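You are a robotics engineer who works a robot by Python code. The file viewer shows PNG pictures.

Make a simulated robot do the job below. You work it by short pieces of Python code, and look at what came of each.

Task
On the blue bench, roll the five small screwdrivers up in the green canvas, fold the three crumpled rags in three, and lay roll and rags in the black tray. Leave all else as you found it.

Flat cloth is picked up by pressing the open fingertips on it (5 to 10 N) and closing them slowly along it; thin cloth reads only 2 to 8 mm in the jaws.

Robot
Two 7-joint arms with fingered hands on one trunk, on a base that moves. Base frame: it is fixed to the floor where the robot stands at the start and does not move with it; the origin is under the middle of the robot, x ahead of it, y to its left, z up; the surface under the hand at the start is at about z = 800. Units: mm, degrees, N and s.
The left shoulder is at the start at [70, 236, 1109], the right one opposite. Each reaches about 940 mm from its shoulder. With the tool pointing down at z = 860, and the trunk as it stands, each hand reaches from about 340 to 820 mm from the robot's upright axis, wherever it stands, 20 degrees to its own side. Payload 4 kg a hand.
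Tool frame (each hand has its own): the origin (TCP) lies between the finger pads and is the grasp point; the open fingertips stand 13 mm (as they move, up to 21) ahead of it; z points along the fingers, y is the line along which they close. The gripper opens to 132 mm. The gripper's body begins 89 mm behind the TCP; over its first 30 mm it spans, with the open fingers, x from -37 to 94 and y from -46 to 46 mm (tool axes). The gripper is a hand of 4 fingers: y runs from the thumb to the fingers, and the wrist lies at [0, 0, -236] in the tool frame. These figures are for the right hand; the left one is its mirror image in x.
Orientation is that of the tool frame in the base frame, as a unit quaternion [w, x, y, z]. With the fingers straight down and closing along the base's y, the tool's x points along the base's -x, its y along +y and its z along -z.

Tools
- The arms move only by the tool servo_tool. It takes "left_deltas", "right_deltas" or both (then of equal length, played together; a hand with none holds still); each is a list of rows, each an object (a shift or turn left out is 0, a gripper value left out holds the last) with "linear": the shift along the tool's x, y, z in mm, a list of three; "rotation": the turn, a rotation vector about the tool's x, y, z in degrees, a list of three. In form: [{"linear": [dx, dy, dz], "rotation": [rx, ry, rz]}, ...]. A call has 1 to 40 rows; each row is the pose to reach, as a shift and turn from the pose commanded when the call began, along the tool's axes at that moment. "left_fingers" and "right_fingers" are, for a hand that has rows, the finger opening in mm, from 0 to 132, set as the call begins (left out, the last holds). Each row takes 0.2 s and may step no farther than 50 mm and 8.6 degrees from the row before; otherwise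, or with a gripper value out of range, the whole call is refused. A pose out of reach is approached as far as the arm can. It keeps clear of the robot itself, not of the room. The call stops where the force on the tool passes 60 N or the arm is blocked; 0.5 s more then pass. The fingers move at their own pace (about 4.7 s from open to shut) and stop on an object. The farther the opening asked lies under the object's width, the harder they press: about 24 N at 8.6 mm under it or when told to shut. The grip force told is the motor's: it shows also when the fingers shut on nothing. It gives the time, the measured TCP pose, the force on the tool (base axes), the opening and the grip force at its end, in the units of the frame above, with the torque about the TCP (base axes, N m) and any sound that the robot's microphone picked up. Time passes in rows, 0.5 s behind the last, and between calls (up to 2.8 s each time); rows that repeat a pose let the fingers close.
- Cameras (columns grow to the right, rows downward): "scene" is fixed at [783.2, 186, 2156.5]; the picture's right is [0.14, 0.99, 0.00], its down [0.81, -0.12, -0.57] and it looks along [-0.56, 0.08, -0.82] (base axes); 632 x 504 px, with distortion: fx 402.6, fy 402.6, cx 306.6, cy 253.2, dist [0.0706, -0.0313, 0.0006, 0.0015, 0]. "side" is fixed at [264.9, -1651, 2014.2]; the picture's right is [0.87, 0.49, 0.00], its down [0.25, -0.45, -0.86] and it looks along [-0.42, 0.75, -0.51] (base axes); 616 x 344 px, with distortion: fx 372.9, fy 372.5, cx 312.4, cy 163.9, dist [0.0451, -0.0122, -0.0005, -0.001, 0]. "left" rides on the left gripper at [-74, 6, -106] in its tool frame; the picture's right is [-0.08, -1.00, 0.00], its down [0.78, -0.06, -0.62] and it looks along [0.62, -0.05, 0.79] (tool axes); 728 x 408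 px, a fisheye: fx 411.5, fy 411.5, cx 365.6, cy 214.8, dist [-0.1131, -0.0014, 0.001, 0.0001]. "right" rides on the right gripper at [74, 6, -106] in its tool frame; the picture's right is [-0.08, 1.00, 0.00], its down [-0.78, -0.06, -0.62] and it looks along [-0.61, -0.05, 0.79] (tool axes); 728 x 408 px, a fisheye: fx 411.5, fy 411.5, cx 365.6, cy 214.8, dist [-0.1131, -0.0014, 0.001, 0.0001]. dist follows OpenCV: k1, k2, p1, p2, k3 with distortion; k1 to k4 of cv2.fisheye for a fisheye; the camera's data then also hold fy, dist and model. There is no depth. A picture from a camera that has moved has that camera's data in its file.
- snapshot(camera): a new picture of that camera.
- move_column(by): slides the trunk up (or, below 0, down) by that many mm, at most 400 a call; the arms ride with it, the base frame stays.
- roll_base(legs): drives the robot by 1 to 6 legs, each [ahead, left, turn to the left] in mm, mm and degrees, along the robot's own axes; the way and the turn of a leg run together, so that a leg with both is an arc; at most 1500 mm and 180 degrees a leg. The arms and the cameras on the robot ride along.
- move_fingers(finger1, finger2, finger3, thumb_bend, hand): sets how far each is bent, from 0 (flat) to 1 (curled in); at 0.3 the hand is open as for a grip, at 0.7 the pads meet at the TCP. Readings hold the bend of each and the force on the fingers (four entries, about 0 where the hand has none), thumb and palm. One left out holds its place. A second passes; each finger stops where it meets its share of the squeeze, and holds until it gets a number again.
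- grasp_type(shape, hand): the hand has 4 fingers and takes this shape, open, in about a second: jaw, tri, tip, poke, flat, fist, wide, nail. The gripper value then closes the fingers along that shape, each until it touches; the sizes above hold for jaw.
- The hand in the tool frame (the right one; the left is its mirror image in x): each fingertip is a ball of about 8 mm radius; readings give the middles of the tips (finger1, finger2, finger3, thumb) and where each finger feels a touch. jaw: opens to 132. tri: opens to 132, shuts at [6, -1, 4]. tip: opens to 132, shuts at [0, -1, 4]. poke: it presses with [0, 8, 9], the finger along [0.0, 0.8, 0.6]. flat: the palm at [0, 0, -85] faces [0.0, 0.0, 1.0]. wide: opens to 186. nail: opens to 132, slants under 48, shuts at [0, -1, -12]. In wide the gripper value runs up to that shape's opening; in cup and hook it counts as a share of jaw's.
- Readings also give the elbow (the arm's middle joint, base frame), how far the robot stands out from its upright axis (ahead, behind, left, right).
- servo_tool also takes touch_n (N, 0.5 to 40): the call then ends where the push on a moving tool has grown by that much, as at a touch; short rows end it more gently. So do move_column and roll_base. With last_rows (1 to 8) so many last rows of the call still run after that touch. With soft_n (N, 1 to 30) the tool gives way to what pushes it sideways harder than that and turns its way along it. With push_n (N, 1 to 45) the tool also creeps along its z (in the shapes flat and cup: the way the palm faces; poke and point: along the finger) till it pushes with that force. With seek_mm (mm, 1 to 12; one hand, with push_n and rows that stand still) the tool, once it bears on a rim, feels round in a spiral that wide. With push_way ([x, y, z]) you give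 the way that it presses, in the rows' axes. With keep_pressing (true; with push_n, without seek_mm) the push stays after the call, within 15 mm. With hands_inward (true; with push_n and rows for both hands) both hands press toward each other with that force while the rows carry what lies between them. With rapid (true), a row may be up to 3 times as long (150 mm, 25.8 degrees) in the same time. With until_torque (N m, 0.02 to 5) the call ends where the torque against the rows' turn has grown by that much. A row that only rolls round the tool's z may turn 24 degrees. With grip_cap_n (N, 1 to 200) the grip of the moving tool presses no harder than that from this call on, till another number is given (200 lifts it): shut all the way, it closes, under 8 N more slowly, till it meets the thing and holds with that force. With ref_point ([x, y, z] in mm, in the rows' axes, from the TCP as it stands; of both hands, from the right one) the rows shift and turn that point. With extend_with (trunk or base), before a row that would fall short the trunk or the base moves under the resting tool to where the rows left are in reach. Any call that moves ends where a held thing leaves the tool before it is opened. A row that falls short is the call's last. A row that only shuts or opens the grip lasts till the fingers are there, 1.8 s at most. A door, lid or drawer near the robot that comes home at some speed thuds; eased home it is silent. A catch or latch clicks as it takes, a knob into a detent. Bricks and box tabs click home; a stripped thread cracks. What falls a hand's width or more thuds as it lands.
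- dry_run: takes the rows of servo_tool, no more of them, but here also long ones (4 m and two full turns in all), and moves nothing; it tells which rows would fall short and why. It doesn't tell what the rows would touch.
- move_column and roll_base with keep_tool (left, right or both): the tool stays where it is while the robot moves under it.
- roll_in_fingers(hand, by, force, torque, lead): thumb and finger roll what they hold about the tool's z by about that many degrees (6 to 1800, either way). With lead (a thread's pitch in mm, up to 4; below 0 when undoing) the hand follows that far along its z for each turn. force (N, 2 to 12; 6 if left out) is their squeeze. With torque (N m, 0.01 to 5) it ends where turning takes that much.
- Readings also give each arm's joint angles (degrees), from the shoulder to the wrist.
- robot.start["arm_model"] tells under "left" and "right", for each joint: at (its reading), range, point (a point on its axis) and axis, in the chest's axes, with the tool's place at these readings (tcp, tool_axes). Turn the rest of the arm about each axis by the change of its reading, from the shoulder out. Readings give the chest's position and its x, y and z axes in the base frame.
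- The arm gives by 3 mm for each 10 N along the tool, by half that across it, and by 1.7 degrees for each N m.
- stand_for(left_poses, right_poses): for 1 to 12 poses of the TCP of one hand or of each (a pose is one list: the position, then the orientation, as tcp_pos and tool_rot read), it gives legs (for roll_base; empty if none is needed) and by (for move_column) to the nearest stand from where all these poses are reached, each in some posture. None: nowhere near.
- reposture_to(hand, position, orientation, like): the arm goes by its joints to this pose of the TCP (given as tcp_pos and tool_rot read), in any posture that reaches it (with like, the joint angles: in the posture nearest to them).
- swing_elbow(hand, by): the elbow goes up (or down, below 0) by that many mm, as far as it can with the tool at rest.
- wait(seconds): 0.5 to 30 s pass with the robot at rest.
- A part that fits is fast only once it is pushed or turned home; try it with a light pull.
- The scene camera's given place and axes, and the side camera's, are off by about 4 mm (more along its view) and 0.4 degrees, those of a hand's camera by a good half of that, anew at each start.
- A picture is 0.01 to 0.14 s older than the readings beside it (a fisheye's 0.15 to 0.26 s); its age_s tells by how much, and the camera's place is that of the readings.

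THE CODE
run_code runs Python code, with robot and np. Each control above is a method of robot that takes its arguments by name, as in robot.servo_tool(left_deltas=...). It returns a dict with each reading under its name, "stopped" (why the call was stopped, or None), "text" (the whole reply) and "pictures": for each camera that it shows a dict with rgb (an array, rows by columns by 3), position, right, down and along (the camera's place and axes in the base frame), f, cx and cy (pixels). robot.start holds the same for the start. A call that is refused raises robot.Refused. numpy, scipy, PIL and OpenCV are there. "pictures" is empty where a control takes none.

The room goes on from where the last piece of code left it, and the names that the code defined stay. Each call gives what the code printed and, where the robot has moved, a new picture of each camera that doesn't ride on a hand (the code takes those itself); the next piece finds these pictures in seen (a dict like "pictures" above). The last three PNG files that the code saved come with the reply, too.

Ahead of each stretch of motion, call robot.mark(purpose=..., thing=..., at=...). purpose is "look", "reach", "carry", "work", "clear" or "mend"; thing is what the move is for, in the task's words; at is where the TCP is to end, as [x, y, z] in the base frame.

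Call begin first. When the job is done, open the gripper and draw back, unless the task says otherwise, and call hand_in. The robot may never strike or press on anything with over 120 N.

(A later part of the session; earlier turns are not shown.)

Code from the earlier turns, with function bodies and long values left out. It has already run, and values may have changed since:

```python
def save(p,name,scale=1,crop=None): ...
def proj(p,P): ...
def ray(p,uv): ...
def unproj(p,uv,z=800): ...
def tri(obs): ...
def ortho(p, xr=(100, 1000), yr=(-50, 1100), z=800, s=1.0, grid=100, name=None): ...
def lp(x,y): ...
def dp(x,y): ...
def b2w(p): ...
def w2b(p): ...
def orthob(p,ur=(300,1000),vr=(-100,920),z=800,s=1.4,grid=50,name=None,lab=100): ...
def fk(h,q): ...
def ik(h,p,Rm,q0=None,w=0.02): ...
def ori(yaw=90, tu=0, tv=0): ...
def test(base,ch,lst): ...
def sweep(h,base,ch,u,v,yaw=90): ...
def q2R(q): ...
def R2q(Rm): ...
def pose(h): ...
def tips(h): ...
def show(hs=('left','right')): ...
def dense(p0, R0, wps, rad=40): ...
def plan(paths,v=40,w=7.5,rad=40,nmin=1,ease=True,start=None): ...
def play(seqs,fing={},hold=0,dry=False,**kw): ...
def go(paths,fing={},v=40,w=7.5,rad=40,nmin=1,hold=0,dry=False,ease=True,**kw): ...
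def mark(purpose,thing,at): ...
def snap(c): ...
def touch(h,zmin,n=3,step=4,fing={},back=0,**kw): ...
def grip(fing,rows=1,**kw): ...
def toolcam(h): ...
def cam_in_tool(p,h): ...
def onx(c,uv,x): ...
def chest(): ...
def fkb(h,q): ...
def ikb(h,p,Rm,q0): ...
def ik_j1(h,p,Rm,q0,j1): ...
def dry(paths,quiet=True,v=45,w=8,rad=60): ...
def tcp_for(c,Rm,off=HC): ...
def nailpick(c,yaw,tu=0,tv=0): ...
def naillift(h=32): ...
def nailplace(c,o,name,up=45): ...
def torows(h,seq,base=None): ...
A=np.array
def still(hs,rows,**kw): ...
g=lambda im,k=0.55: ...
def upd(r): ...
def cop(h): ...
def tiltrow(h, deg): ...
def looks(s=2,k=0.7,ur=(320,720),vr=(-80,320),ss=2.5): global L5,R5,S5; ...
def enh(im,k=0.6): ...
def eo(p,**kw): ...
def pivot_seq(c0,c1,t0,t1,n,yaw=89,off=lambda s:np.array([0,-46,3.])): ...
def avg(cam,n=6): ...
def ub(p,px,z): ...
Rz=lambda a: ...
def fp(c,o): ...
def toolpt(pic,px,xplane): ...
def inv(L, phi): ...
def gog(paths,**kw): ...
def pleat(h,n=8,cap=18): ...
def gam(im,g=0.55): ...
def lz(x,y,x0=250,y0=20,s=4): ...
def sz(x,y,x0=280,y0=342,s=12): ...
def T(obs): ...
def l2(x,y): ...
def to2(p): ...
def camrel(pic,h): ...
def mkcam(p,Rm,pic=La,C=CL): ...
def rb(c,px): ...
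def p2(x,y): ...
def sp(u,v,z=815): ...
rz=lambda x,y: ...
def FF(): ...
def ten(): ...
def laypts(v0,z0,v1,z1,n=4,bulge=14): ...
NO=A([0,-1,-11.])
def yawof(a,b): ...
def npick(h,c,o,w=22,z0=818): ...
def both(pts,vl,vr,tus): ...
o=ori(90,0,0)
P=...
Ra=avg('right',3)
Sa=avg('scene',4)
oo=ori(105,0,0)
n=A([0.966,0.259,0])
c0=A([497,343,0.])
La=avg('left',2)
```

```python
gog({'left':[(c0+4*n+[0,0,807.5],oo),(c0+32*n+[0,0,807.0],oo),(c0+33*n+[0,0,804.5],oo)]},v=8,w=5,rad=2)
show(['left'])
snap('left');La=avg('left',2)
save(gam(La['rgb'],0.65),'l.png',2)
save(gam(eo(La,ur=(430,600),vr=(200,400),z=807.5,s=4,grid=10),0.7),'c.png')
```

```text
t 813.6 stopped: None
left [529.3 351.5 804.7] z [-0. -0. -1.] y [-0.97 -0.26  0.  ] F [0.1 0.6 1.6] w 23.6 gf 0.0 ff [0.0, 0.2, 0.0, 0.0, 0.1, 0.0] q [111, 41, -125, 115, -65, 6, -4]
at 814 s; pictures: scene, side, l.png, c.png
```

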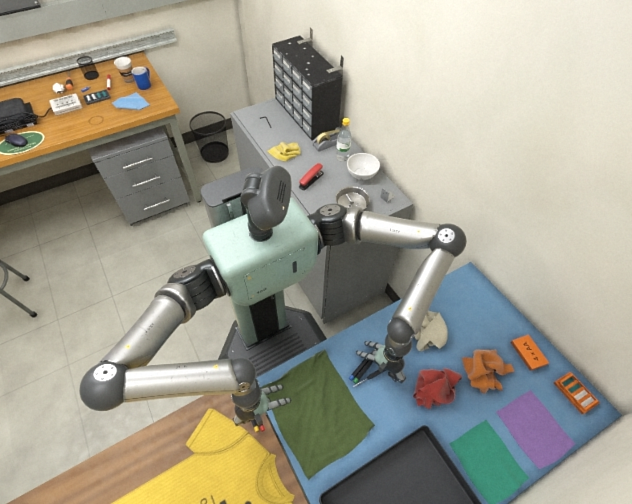

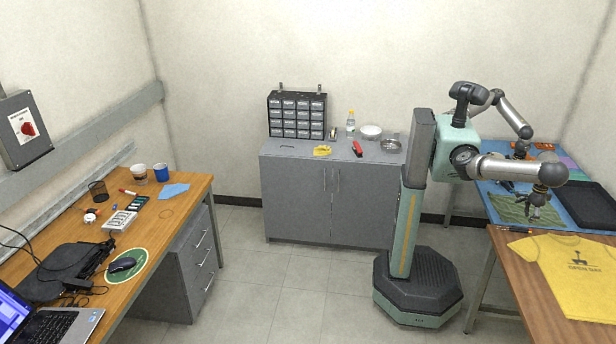

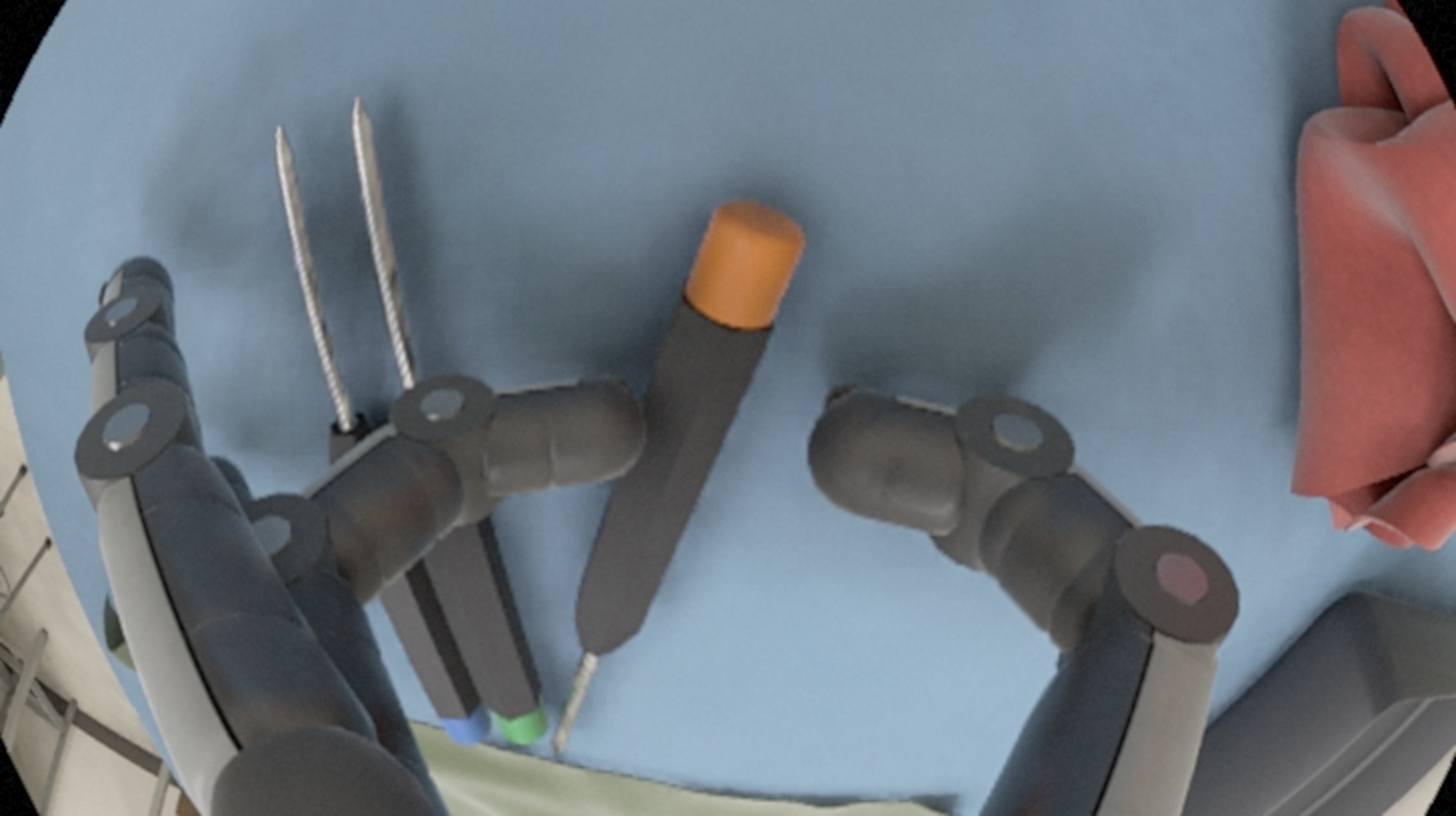

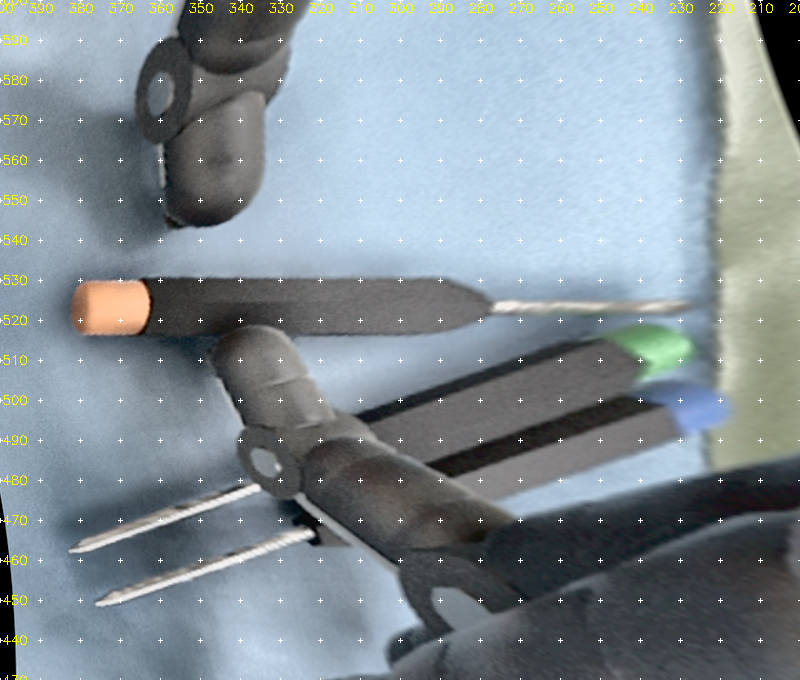

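```python
o=ori(90,0,0)
gog({'left':[((525.5,348,802.5),o)]},v=8,w=6,rad=2)
touch('left',790,n=2.5,step=2.5)
grip({'left':0},rows=2,grip_cap_n=6,push_n=3)
show(['left'])
mark('carry','orange screwdriver onto the canvas',(436,153,802))
p,Rm=pose('left')
gog({'left':[(p+[0,0,40],o)]},v=8,w=5,rad=2)
show(['left']);print(np.round(tips('left'),1))
snap('left');La=avg('left',2)
save(gam(La['rgb'],0.65),'l.png',2)
save(gam(eo(La,ur=(470,600),vr=(200,400),z=tips('left')[1][2]-1,s=4,grid=10),0.7),'c.png')
```

```text
STOP: stopped in row 4 (left hand): the force on the tool changed by as much as was asked; the commanded pose now lies on the row's line, as far along as the tool got
t 818.4 stopped: None
left [523.5 347.8 798. ] z [-0.01  0.   -1.  ] y [-1.   -0.    0.01] F [-3.6  0.2  5.3] w 9.9 gf 5.9 ff [3.2, 4.8, 2.4, 0.1, 4.1, 0.1] q [111, 40, -125, 115, -64, 6, -18]
t 820.0 stopped: None
left [524.4 347.9 836.2] z [ 0.02 -0.   -1.  ] y [-1.   -0.   -0.02] F [-0.2  0.7 -0.1] w 9.5 gf 5.7 ff [0.1, 4.6, 0.0, 0.1, 4.3, 0.0] q [115, 42, -123, 119, -67, 8, -17]
[[435.2 370.7 835.3]
 [512.4 347.3 846.9]
 [436.4 324.4 835.7]
 [539.8 348.2 848.7]]
at 820 s; pictures: scene, side, l.png, c.png
```

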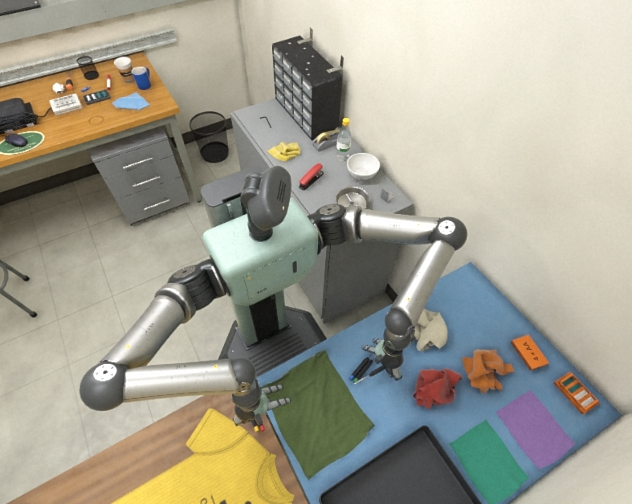

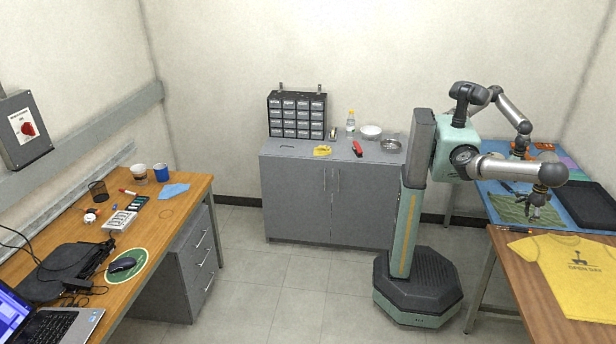

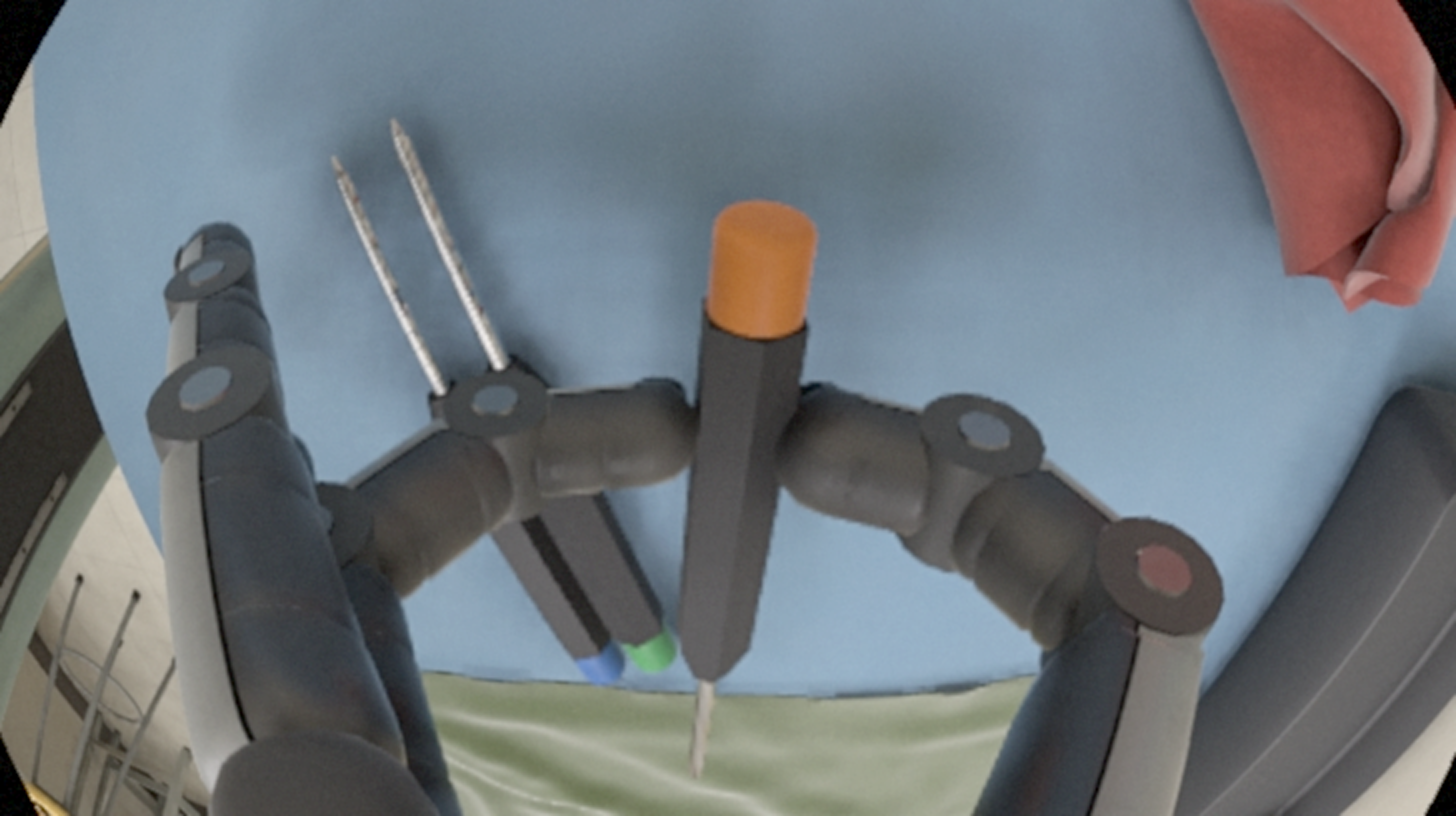

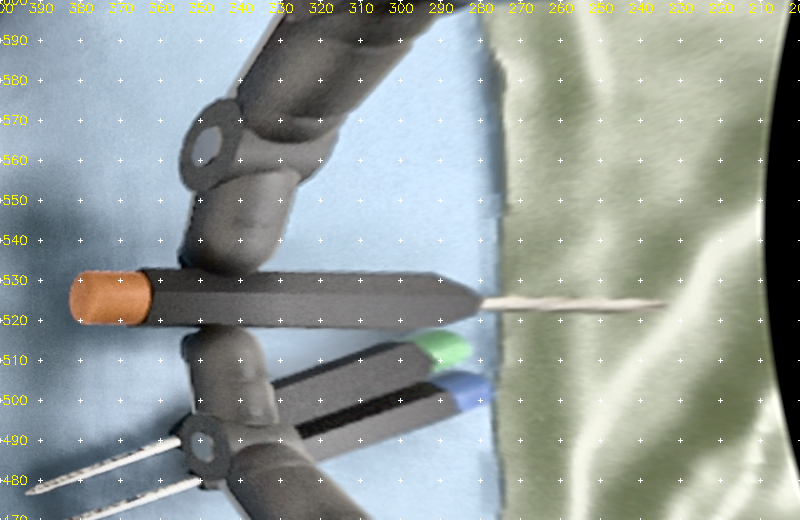

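```python
o7=ori(90,-7,0)
gog({'left':[((490,260,848),ori(90,-3,0)),(tcp_for(A([436,160,842.]),o7,NO),o7),(tcp_for(A([436,154,817.]),o7,NO),o7)]},v=22,w=5,rad=20)
touch('left',790,n=2,step=2.5)
show(['left']);print(np.round(tips('left'),1))
mark('clear','orange screwdriver',(490,260,850))
grip({'left':26},rows=2)
p,Rm=pose('left')
ob=ori(109,0,0)
gog({'left':[(p+[0,0,28],Rm),((465,215,850),ori(100,-2,0)),((490,270,850),ob)]},fing={'left':38},v=20,w=6,rad=15)
mark('reach','blue and green screwdrivers; yellow and red screwdrivers',(494,262,800))
upd(robot.grasp_type(shape='nail',hand='right'))
show()
snap('left');La=avg('left',2);Sa=avg('scene',3)
save(gam(La['rgb'],0.65),'l.png',2)
save(gam(eo(La,ur=(400,570),vr=(0,380),z=807.5,s=4,grid=10),0.7),'c.png')
```

```text
STOP: stopped in row 5 (left hand): the force on the tool changed by as much as was asked; the commanded pose now lies on the row's line, as far along as the tool got
t 824.4 stopped: stopped in row 5 (left hand): the force on the tool changed by as much as was asked; the commanded pose now lies on the row's line, as far along as the tool got
left [433.2 152.6 799.4] z [-0.13 -0.   -0.99] y [-0.99  0.    0.13] F [0.4 0.3 0.3] w 8.7 gf 6.0 ff [0.0, 6.1, 0.0, 0.0, 5.6, 0.1] q [104, 13, -113, 116, -65, 11, 11]
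[[345.  175.8 811.6]
 [422.9 151.9 810.9]
 [345.9 129.5 811.9]
 [450.3 152.8 809.5]]
t 829.3 stopped: None
left [489.5 270.9 849.3] z [-0. -0. -1.] y [-0.95 -0.32  0.  ] F [ 0.3  0.3 -0.5] w 38.4 gf 0.0 ff [0.1, 0.1, 0.0, 0.1, 0.0, 0.1] q [113, 33, -115, 123, -70, 9, 16]
right [460.1 -94.4 889.7] z [-0.  0. -1.] y [-0.04  1.    0.  ] F [-0.4 -0.2  1.8] w 131.9 gf 0.1 ff [0.0, 0.1, 0.0, 0.0, 0.1, 0.0] q [124, 48, -120, 132, -73, 14, 78]
at 829 s; pictures: scene, side, l.png, c.png
```

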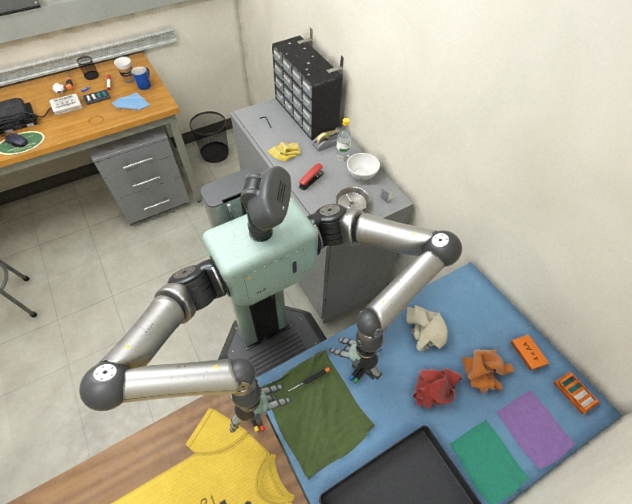

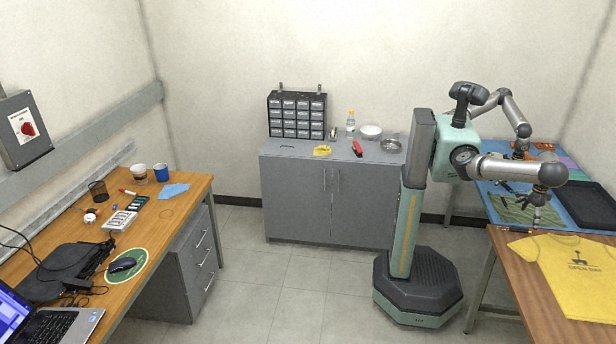

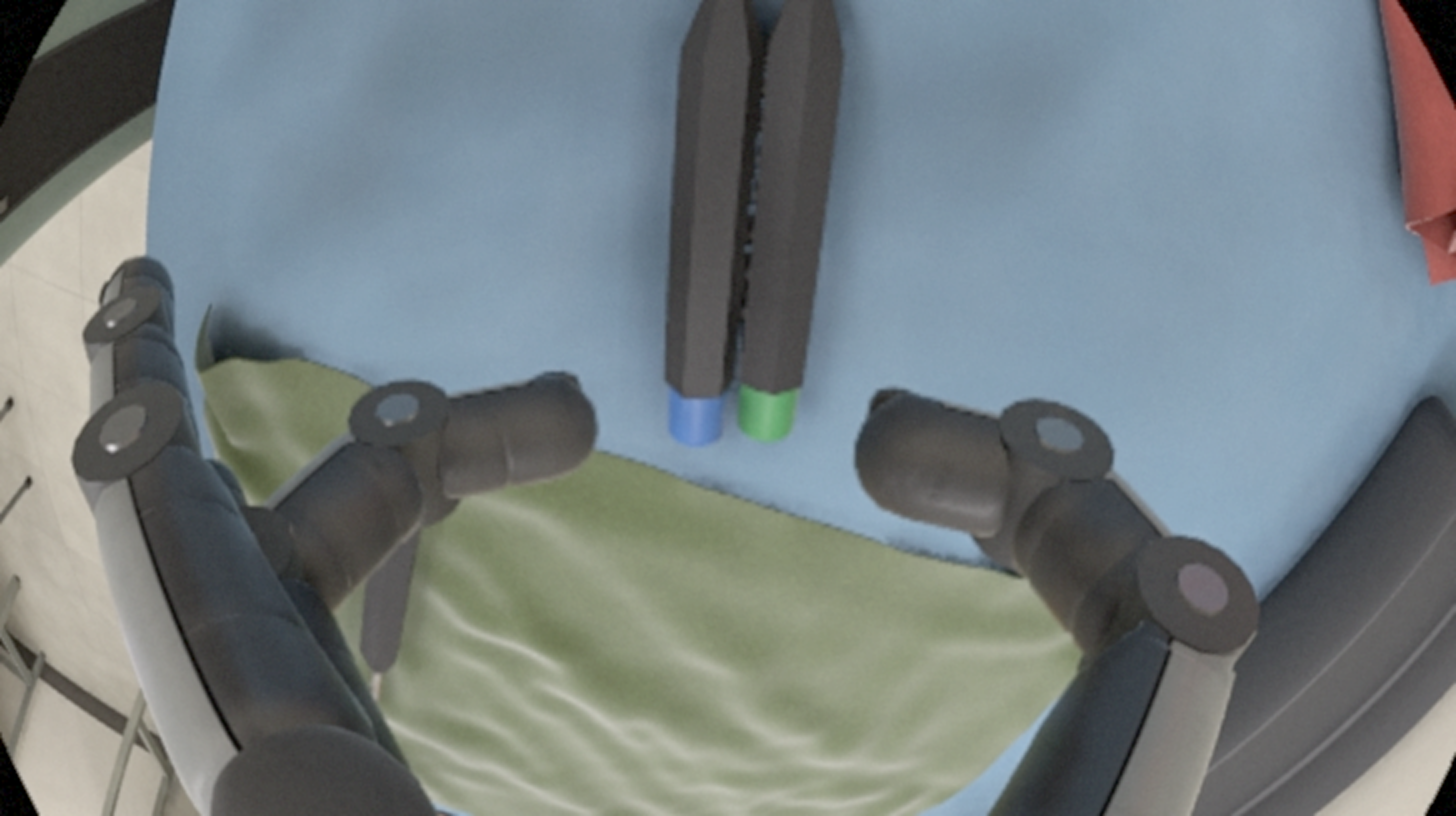

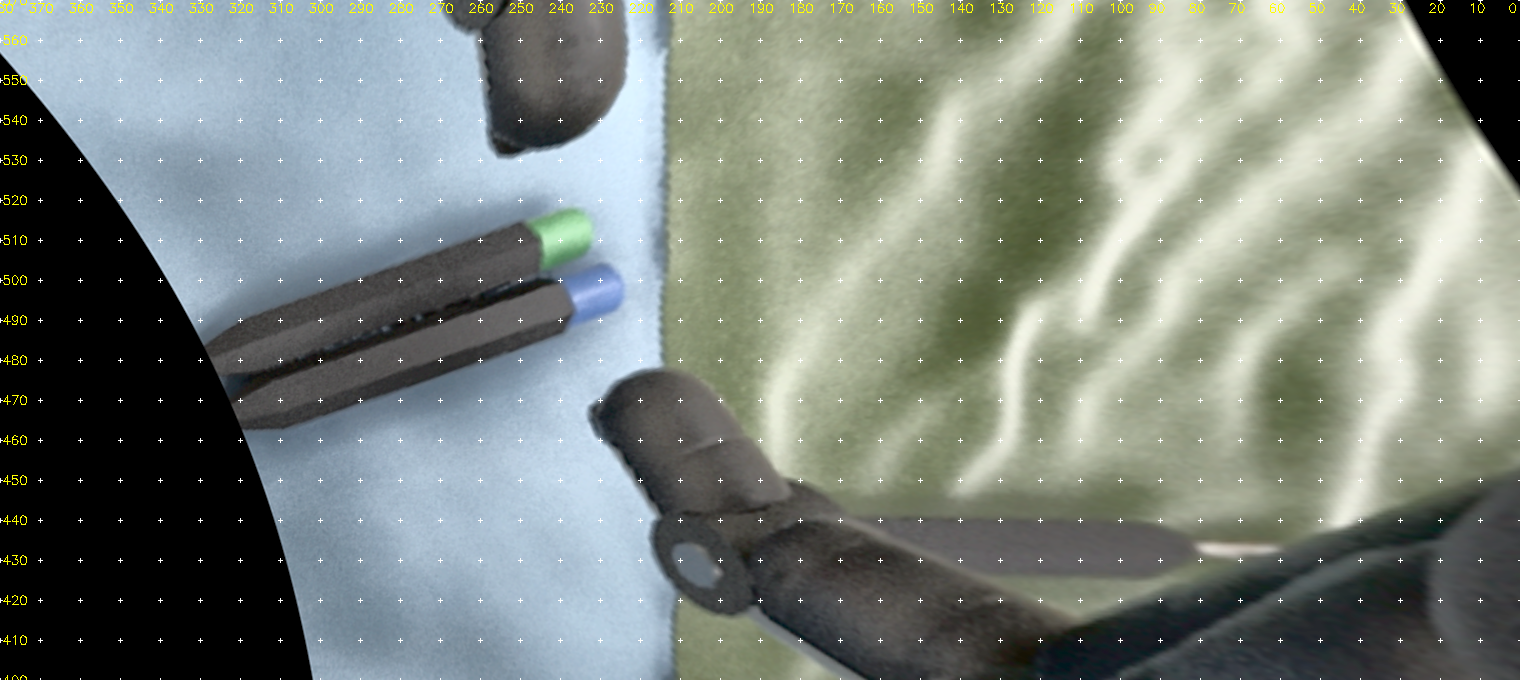

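```python
def orit(yaw,t):
    # lean by t degrees toward the fingers' side (raises the idle fingers)
    y=A([-np.sin(np.radians(yaw)),np.cos(np.radians(yaw))]); return ori(yaw,t*y[0],t*y[1])
oL=orit(109,4); oR=orit(-2,4)
cL=A([493.3,265.4,0]); cR=A([450,-96.5,0])
gog({'left':[(tcp_for(cL+[0,0,845],oL,NO),oL),(tcp_for(cL+[0,0,828],oL,NO),oL)],'right':[(tcp_for(cR+[0,0,870],oR,NO),oR),(tcp_for(cR+[0,0,836],oR,NO),oR)]},fing={'right':37},v=5,w=5,rad=10)
grip({'right':37},rows=1)
show();print(np.round(tips('left'),1));print(np.round(tips('right'),1))
snap('left');La=avg('left',2);Ra=avg('right',2)
save(np.vstack([gam(La['rgb'],0.65),gam(Ra['rgb'],0.65)]),'lr.png',2)
save(np.hstack([gam(eo(La,ur=(420,560),vr=(190,340),z=807.5,s=4,grid=10),0.7),gam(eo(Ra,ur=(380,520),vr=(-170,-20),z=809.5,s=4,grid=10),0.7)]),'c.png')
```

```text
t 833.0 stopped: None
left [492.  264.8 817.5] z [-0.07 -0.02 -1.  ] y [-0.94 -0.33  0.07] F [ 0.1  0.4 -0.3] w 38.4 gf 0.1 ff [0.1, 0.1, 0.0, 0.0, 0.1, 0.1] q [108, 32, -116, 118, -68, 10, 13]
right [449.7 -95.  825.4] z [ 0.    0.07 -1.  ] y [0.04 1.   0.07] F [-0.5 -0.2  2. ] w 37.2 gf 0.1 ff [0.0, 0.0, 0.1, 0.0, 0.0, 0.0] q [115, 52, -123, 133, -67, 3, 79]
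[[389.6 253.6 836.5]
 [466.9 256.6 830. ]
 [404.6 209.6 834.8]
 [519.7 274.8 828.2]]
[[ 430.2    6.8  843.7]
 [ 450.3  -69.5  838.3]
 [ 476.     3.5  842.4]
 [ 448.  -123.7  836.3]]
at 833 s; pictures: scene, side, lr.png, c.png
```

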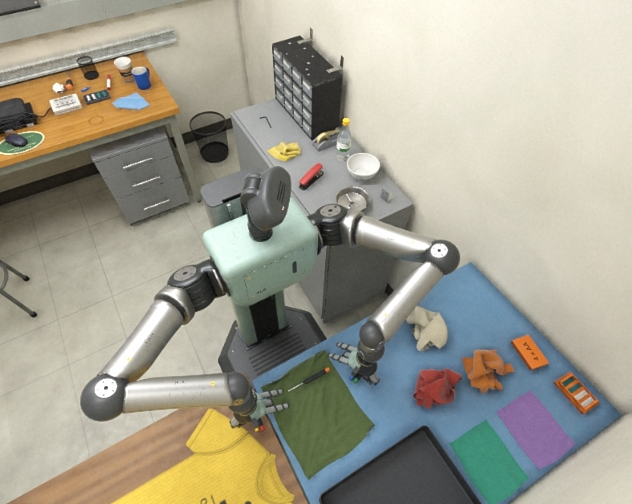

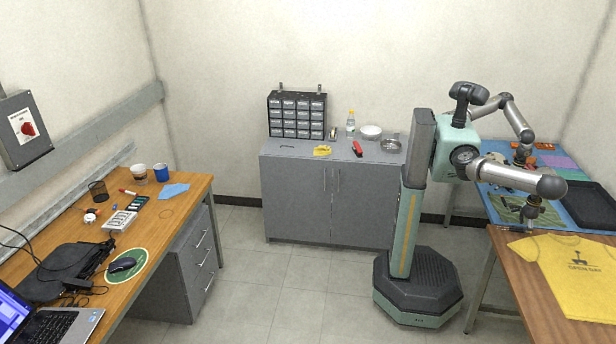

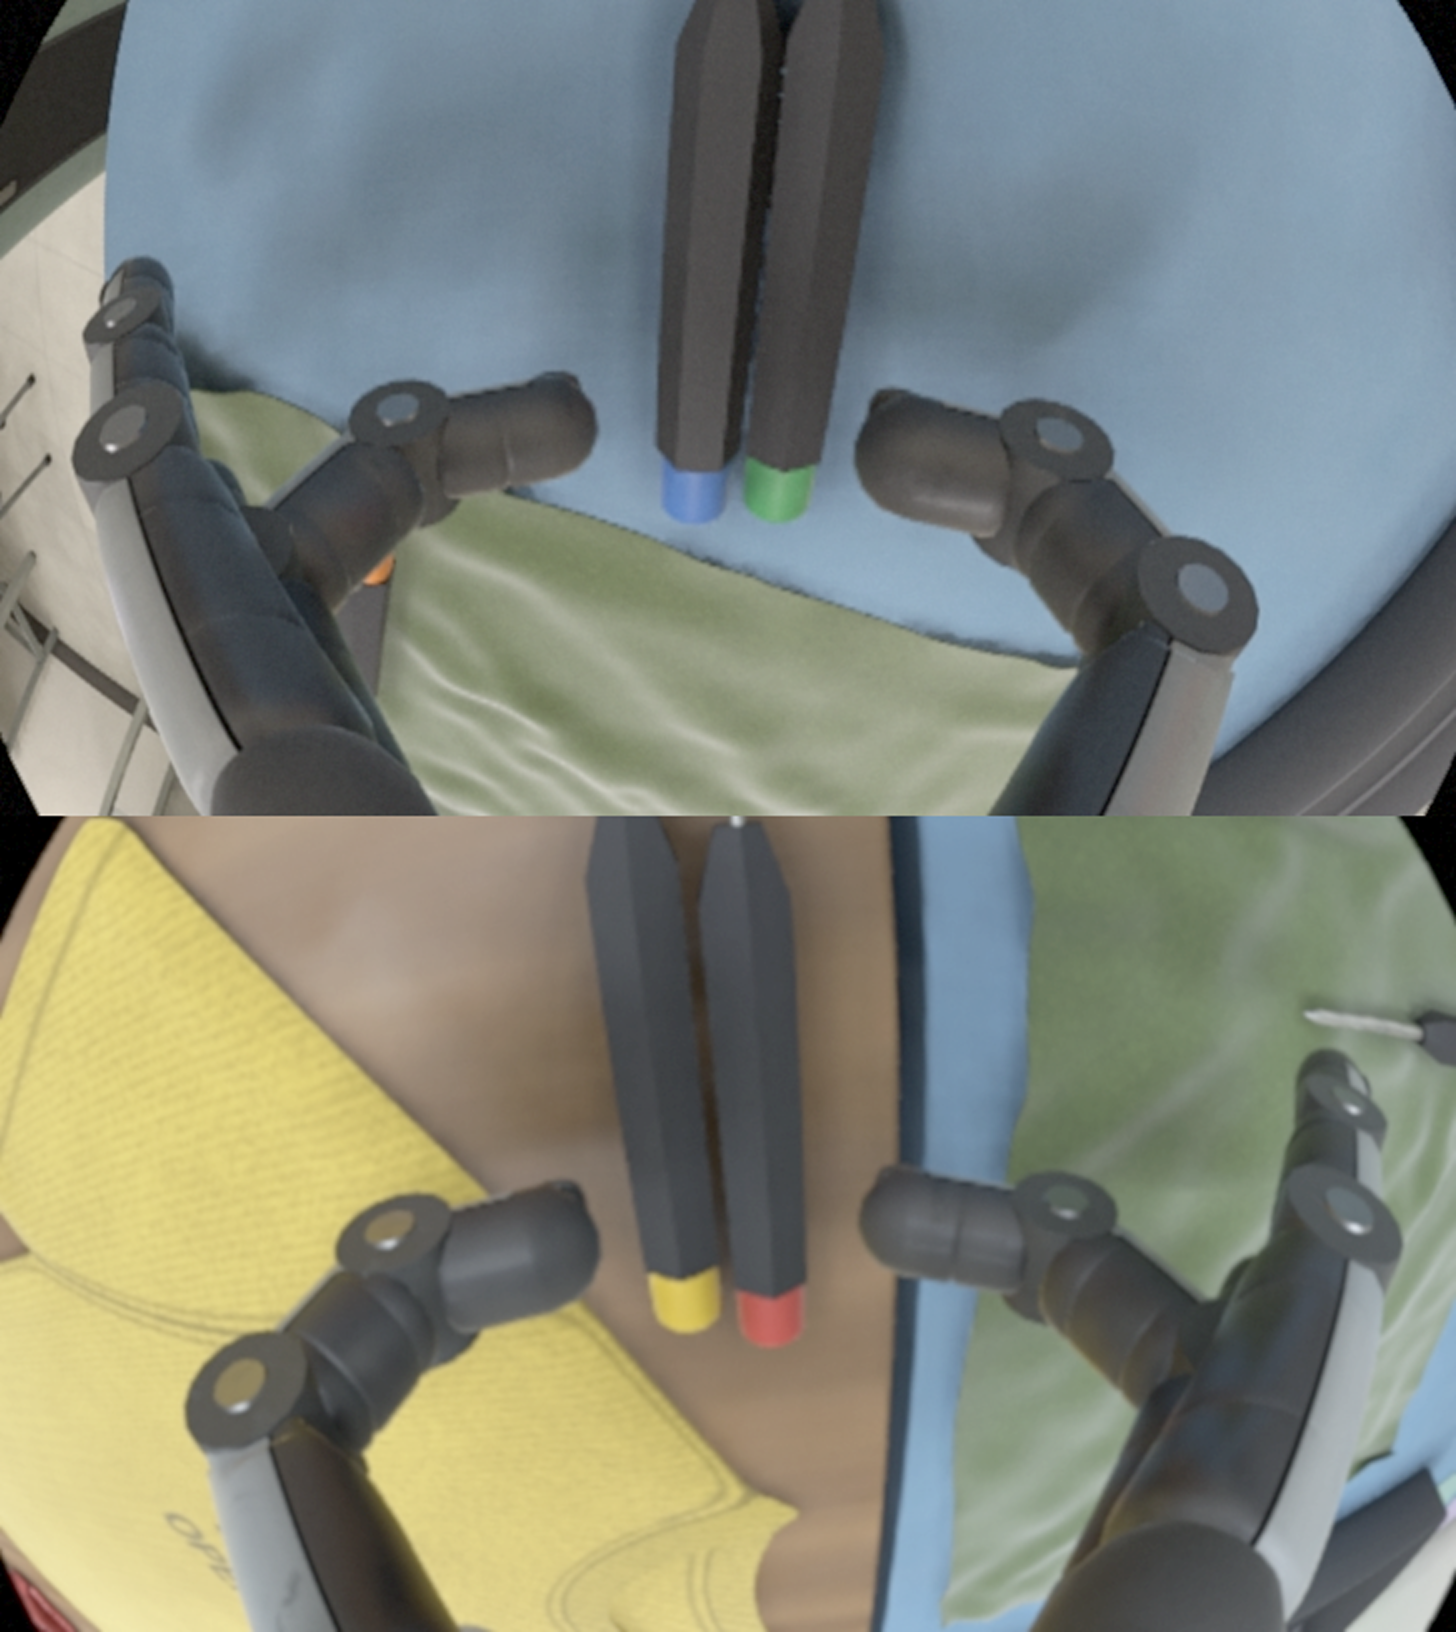

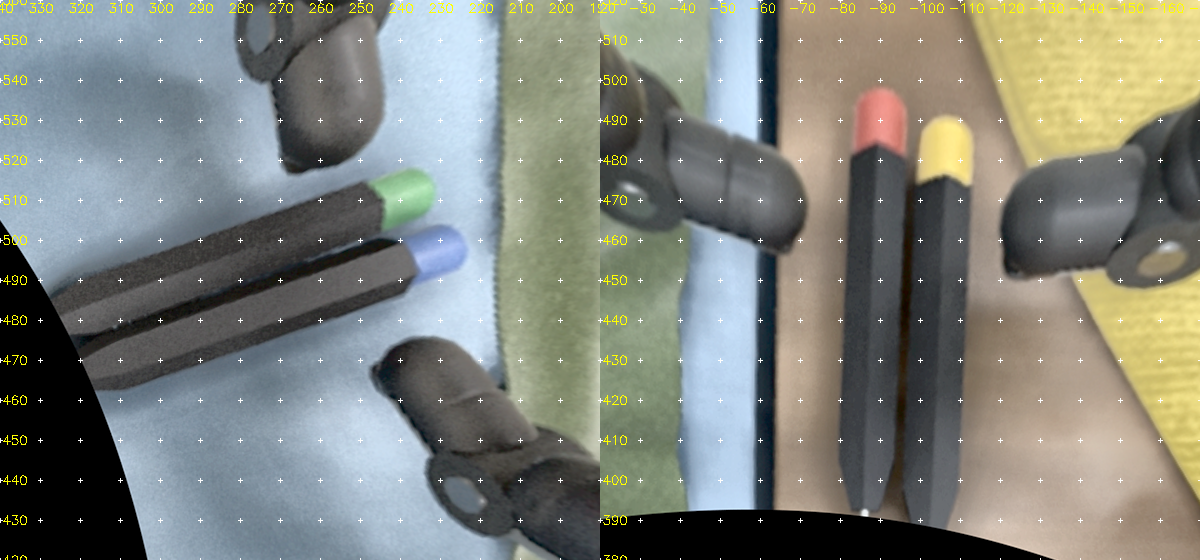

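```python
gog({'left':[(tcp_for(cL+[0,0,813],oL,NO),oL)],'right':[(tcp_for(cR+[0,0,815],oR,NO),oR)]},v=8,w=5,rad=10)
still(['left','right'],4,push_n=3)
show()
grip({'left':13,'right':13},rows=2,grip_cap_n=6,push_n=3)
show()
mark('carry','blue and green screwdrivers onto the canvas',(449,18,802))
pl,Rl=pose('left');pr,Rr=pose('right')
gog({'left':[(pl+[0,0,40],oL)],'right':[(pr+[0,0,40],oR)]},v=8,w=5,rad=2)
show();print(np.round(tips('left'),1));print(np.round(tips('right'),1))
snap('left');La=avg('left',2);Ra=avg('right',2)
save(np.vstack([gam(La['rgb'],0.65),gam(Ra['rgb'],0.65)]),'lr.png',2)
save(np.hstack([gam(eo(La,ur=(420,560),vr=(190,340),z=tips('left')[1][2]-3,s=4,grid=10),0.7),gam(eo(Ra,ur=(380,520),vr=(-170,-20),z=tips('right')[1][2]-3,s=4,grid=10),0.7)]),'c.png')
```

```text
t 835.5 stopped: None
left [491.9 265.6 797.9] z [-0.07 -0.02 -1.  ] y [-0.94 -0.33  0.07] F [0.2 0.7 1.5] w 38.4 gf 0.0 ff [0.0, 0.0, 0.0, 0.1, 2.0, 0.1] q [106, 31, -117, 117, -67, 7, 12]
right [450.4 -94.3 803.3] z [ 0.    0.07 -1.  ] y [0.04 1.   0.07] F [-0.4 -0.   1.9] w 37.2 gf 0.1 ff [0.0, 0.0, 0.0, 0.1, 0.0, 0.1] q [112, 51, -125, 132, -64, 0, 78]
t 841.2 stopped: None
left [490.9 264.8 802.5] z [-0.07 -0.02 -1.  ] y [-0.94 -0.32  0.07] F [-1.9 -1.2  2.9] w 21.7 gf 5.7 ff [1.2, 5.8, 0.3, 0.0, 3.9, 0.0] q [106, 32, -117, 117, -67, 8, 12]
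right [450.2 -94.7 807.5] z [ 0.    0.07 -1.  ] y [0.04 1.   0.07] F [-0.3  0.8  3.1] w 21.3 gf 5.7 ff [0.0, 5.4, 0.0, 0.0, 4.9, 0.0] q [113, 52, -124, 132, -65, 0, 78]
t 843.0 stopped: None
left [491.8 264.9 840.5] z [-0.07 -0.02 -1.  ] y [-0.94 -0.32  0.07] F [ 0.1  0.5 -1.1] w 20.5 gf 5.9 ff [0.2, 5.4, 0.1, 0.0, 4.9, 0.0] q [110, 33, -114, 119, -70, 12, 13]
right [450.6 -94.6 846.8] z [ 0.    0.07 -1.  ] y [0.04 1.   0.07] F [-0.6  0.   1.4] w 21.3 gf 6.3 ff [0.0, 5.5, 0.0, 0.0, 4.9, 0.1] q [118, 53, -121, 134, -69, 6, 80]
[[411.8 261.4 841.1]
 [477.8 260.3 852.4]
 [425.1 217.9 841.2]
 [514.  272.6 850.9]]
[[ 430.5  -16.2  847.9]
 [ 451.7  -77.5  858.2]
 [ 476.5  -17.8  848.1]
 [ 449.4 -116.6  858.1]]
at 843 s; pictures: scene, side, lr.png, c.png
```

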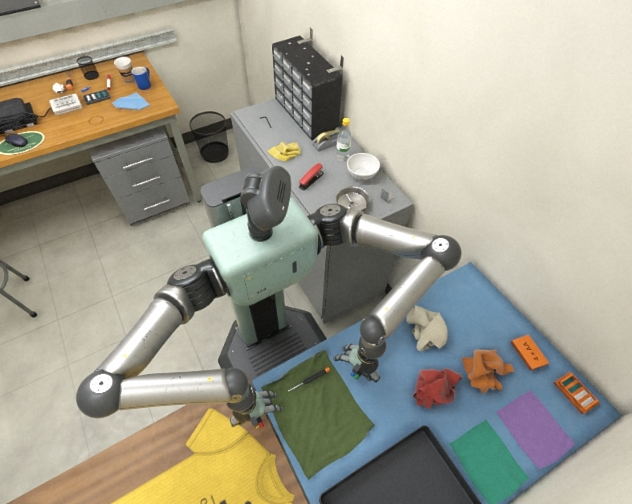

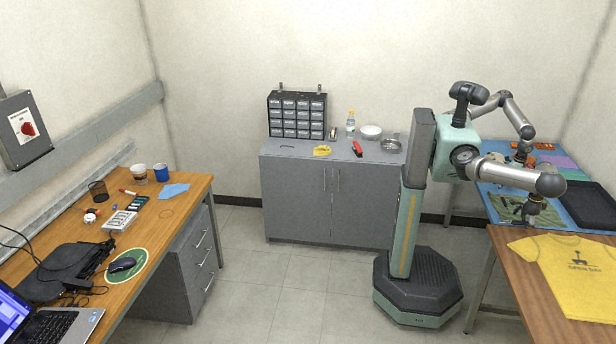

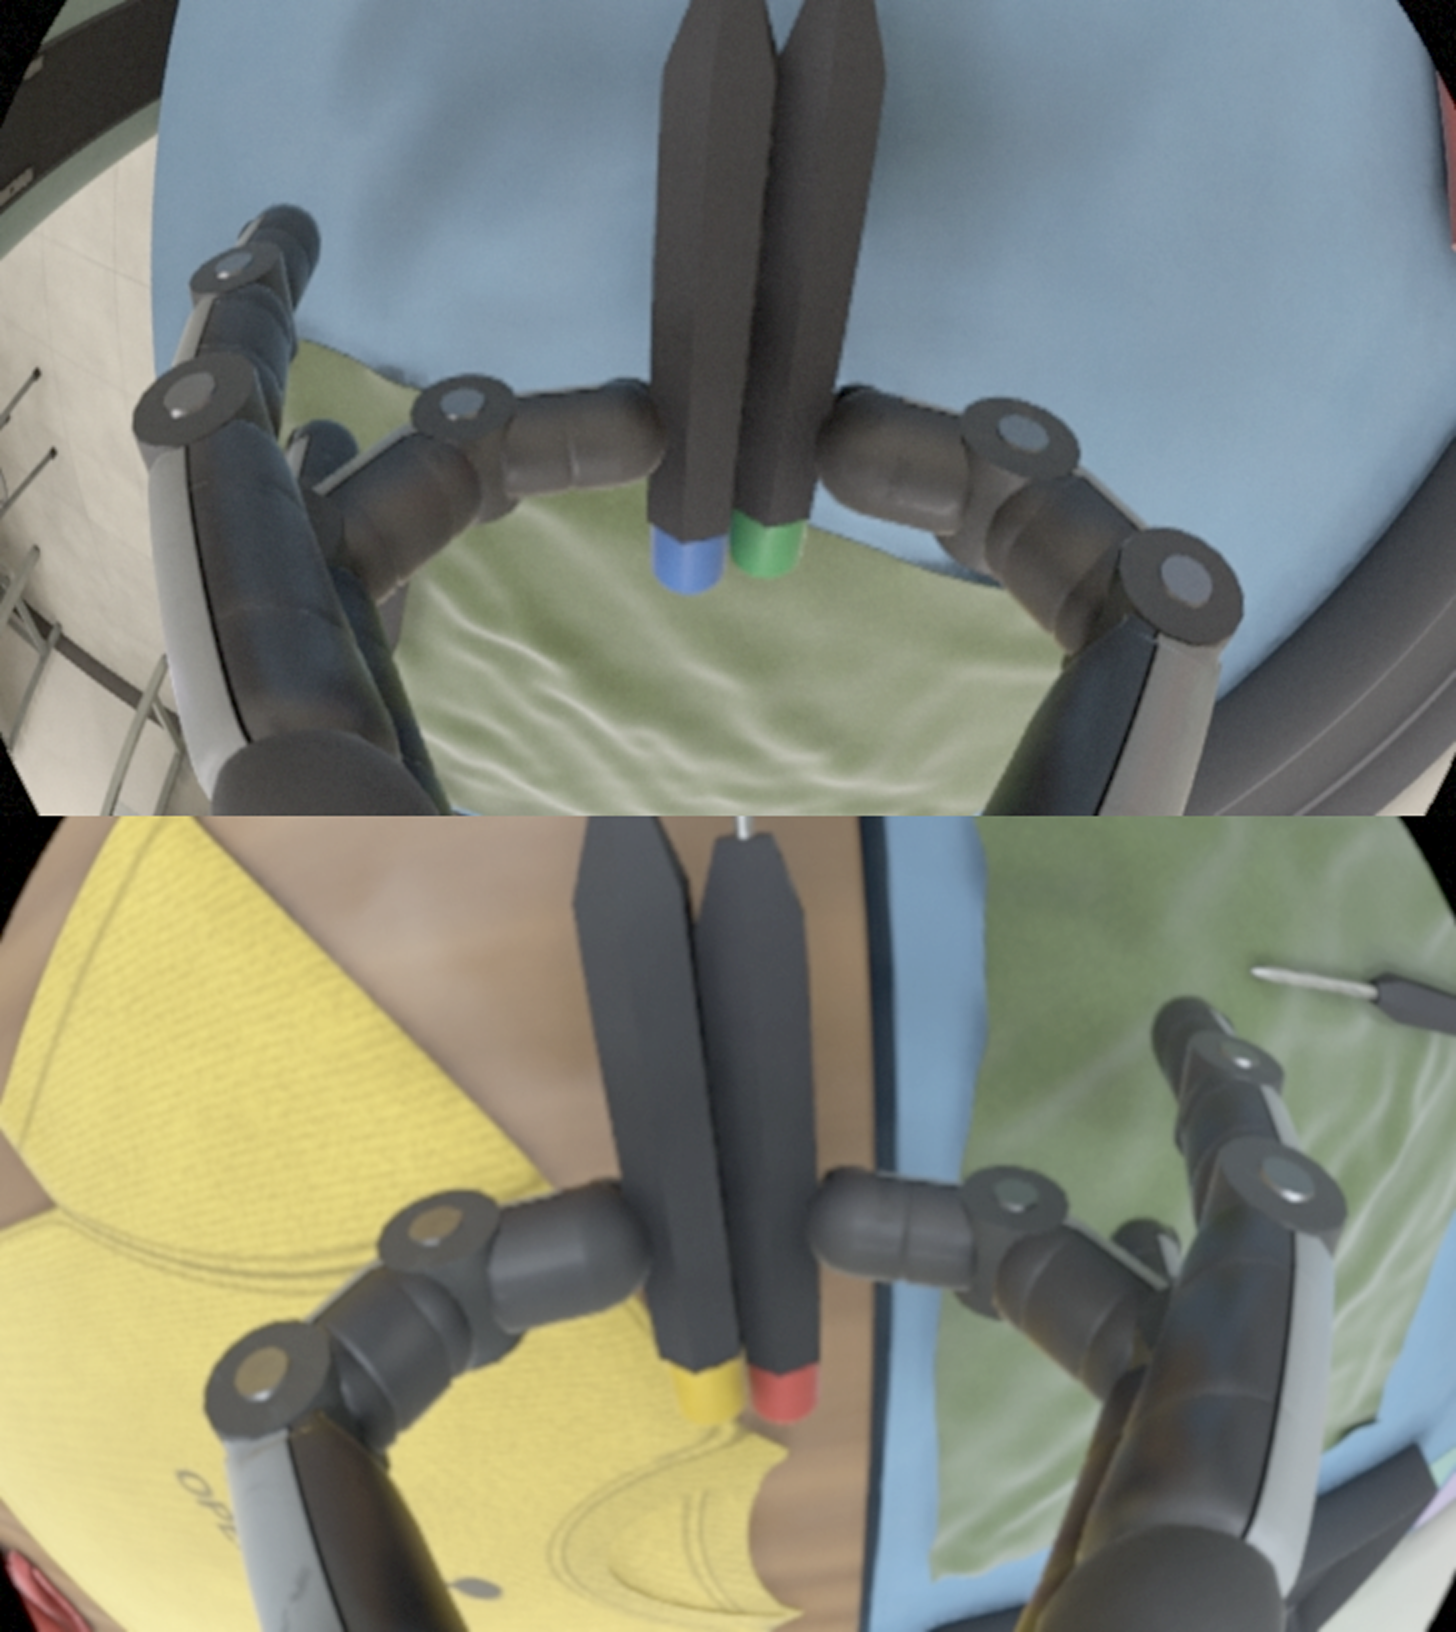

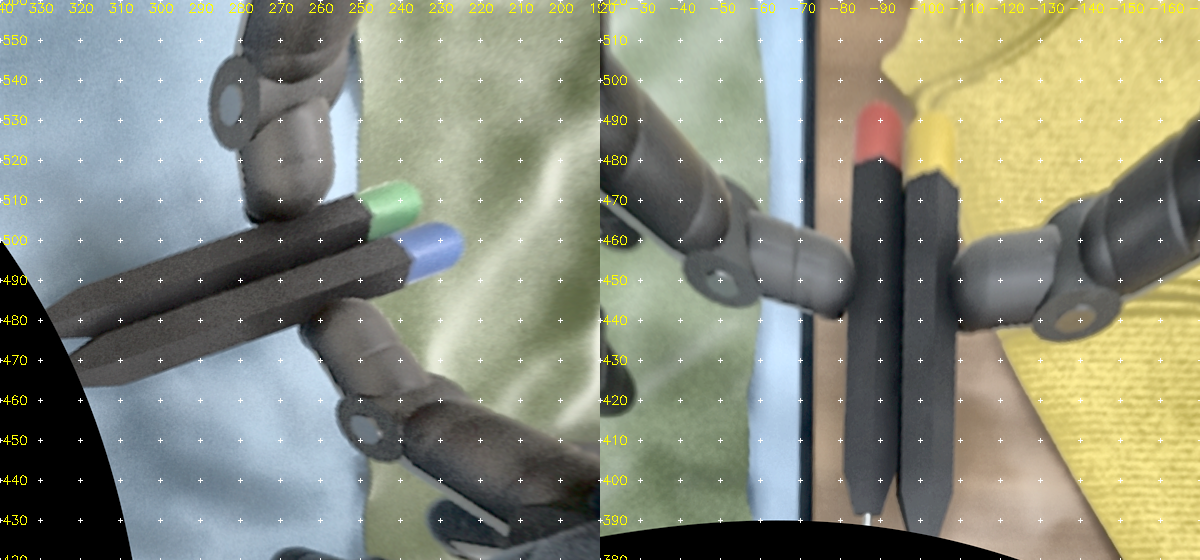

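```python
oL2=orit(90,10)
P={'left':[((485,220,855),orit(104,5)),(tcp_for(A([452,40,858.]),oL2,NO),oL2),(tcp_for(A([449,18,836.]),oL2,NO),oL2)],
   'right':[((455,-120,868),orit(25,4)),((470,-180,880),orit(80,6)),((470,-185,880),orit(90,8))]}
gog(P,v=20,w=6,rad=15)
show();print(np.round(tips('left'),1))
snap('left');La=avg('left',2);Ra=avg('right',2)
save(np.vstack([gam(La['rgb'],0.65),gam(Ra['rgb'],0.65)]),'lr.png',2)
save(np.vstack([gam(eo(La,ur=(390,490),vr=(-70,110),z=809,s=5,grid=10),0.7),gam(eo(La,ur=(390,490),vr=(-70,110),z=tips('left')[1][2]-4,s=5,grid=10),0.7)]),'c.png')
```

```text
t 849.9 stopped: None
left [446.2  18.4 825.3] z [-0.16  0.   -0.99] y [-0.99 -0.    0.16] F [ 0.6  0.2 -0.3] w 19.8 gf 6.1 ff [0.0, 4.9, 0.0, 0.1, 5.1, 0.0] q [104, -7, -108, 93, -67, 22, 11]
right [ 470.9 -185.5  879.3] z [-0.15 -0.   -0.99] y [-0.99 -0.    0.15] F [-0.2 -0.3  0.2] w 21.3 gf 5.7 ff [0.0, 5.3, 0.1, 0.1, 4.9, 0.0] q [127, 55, -130, 121, -78, 20, -31]
[[369.8  40.9 833.2]
 [431.1  18.2 838.6]
 [368.4  -4.6 833.4]
 [470.6  18.5 833.4]]
at 850 s; pictures: scene, side, lr.png, c.png
```

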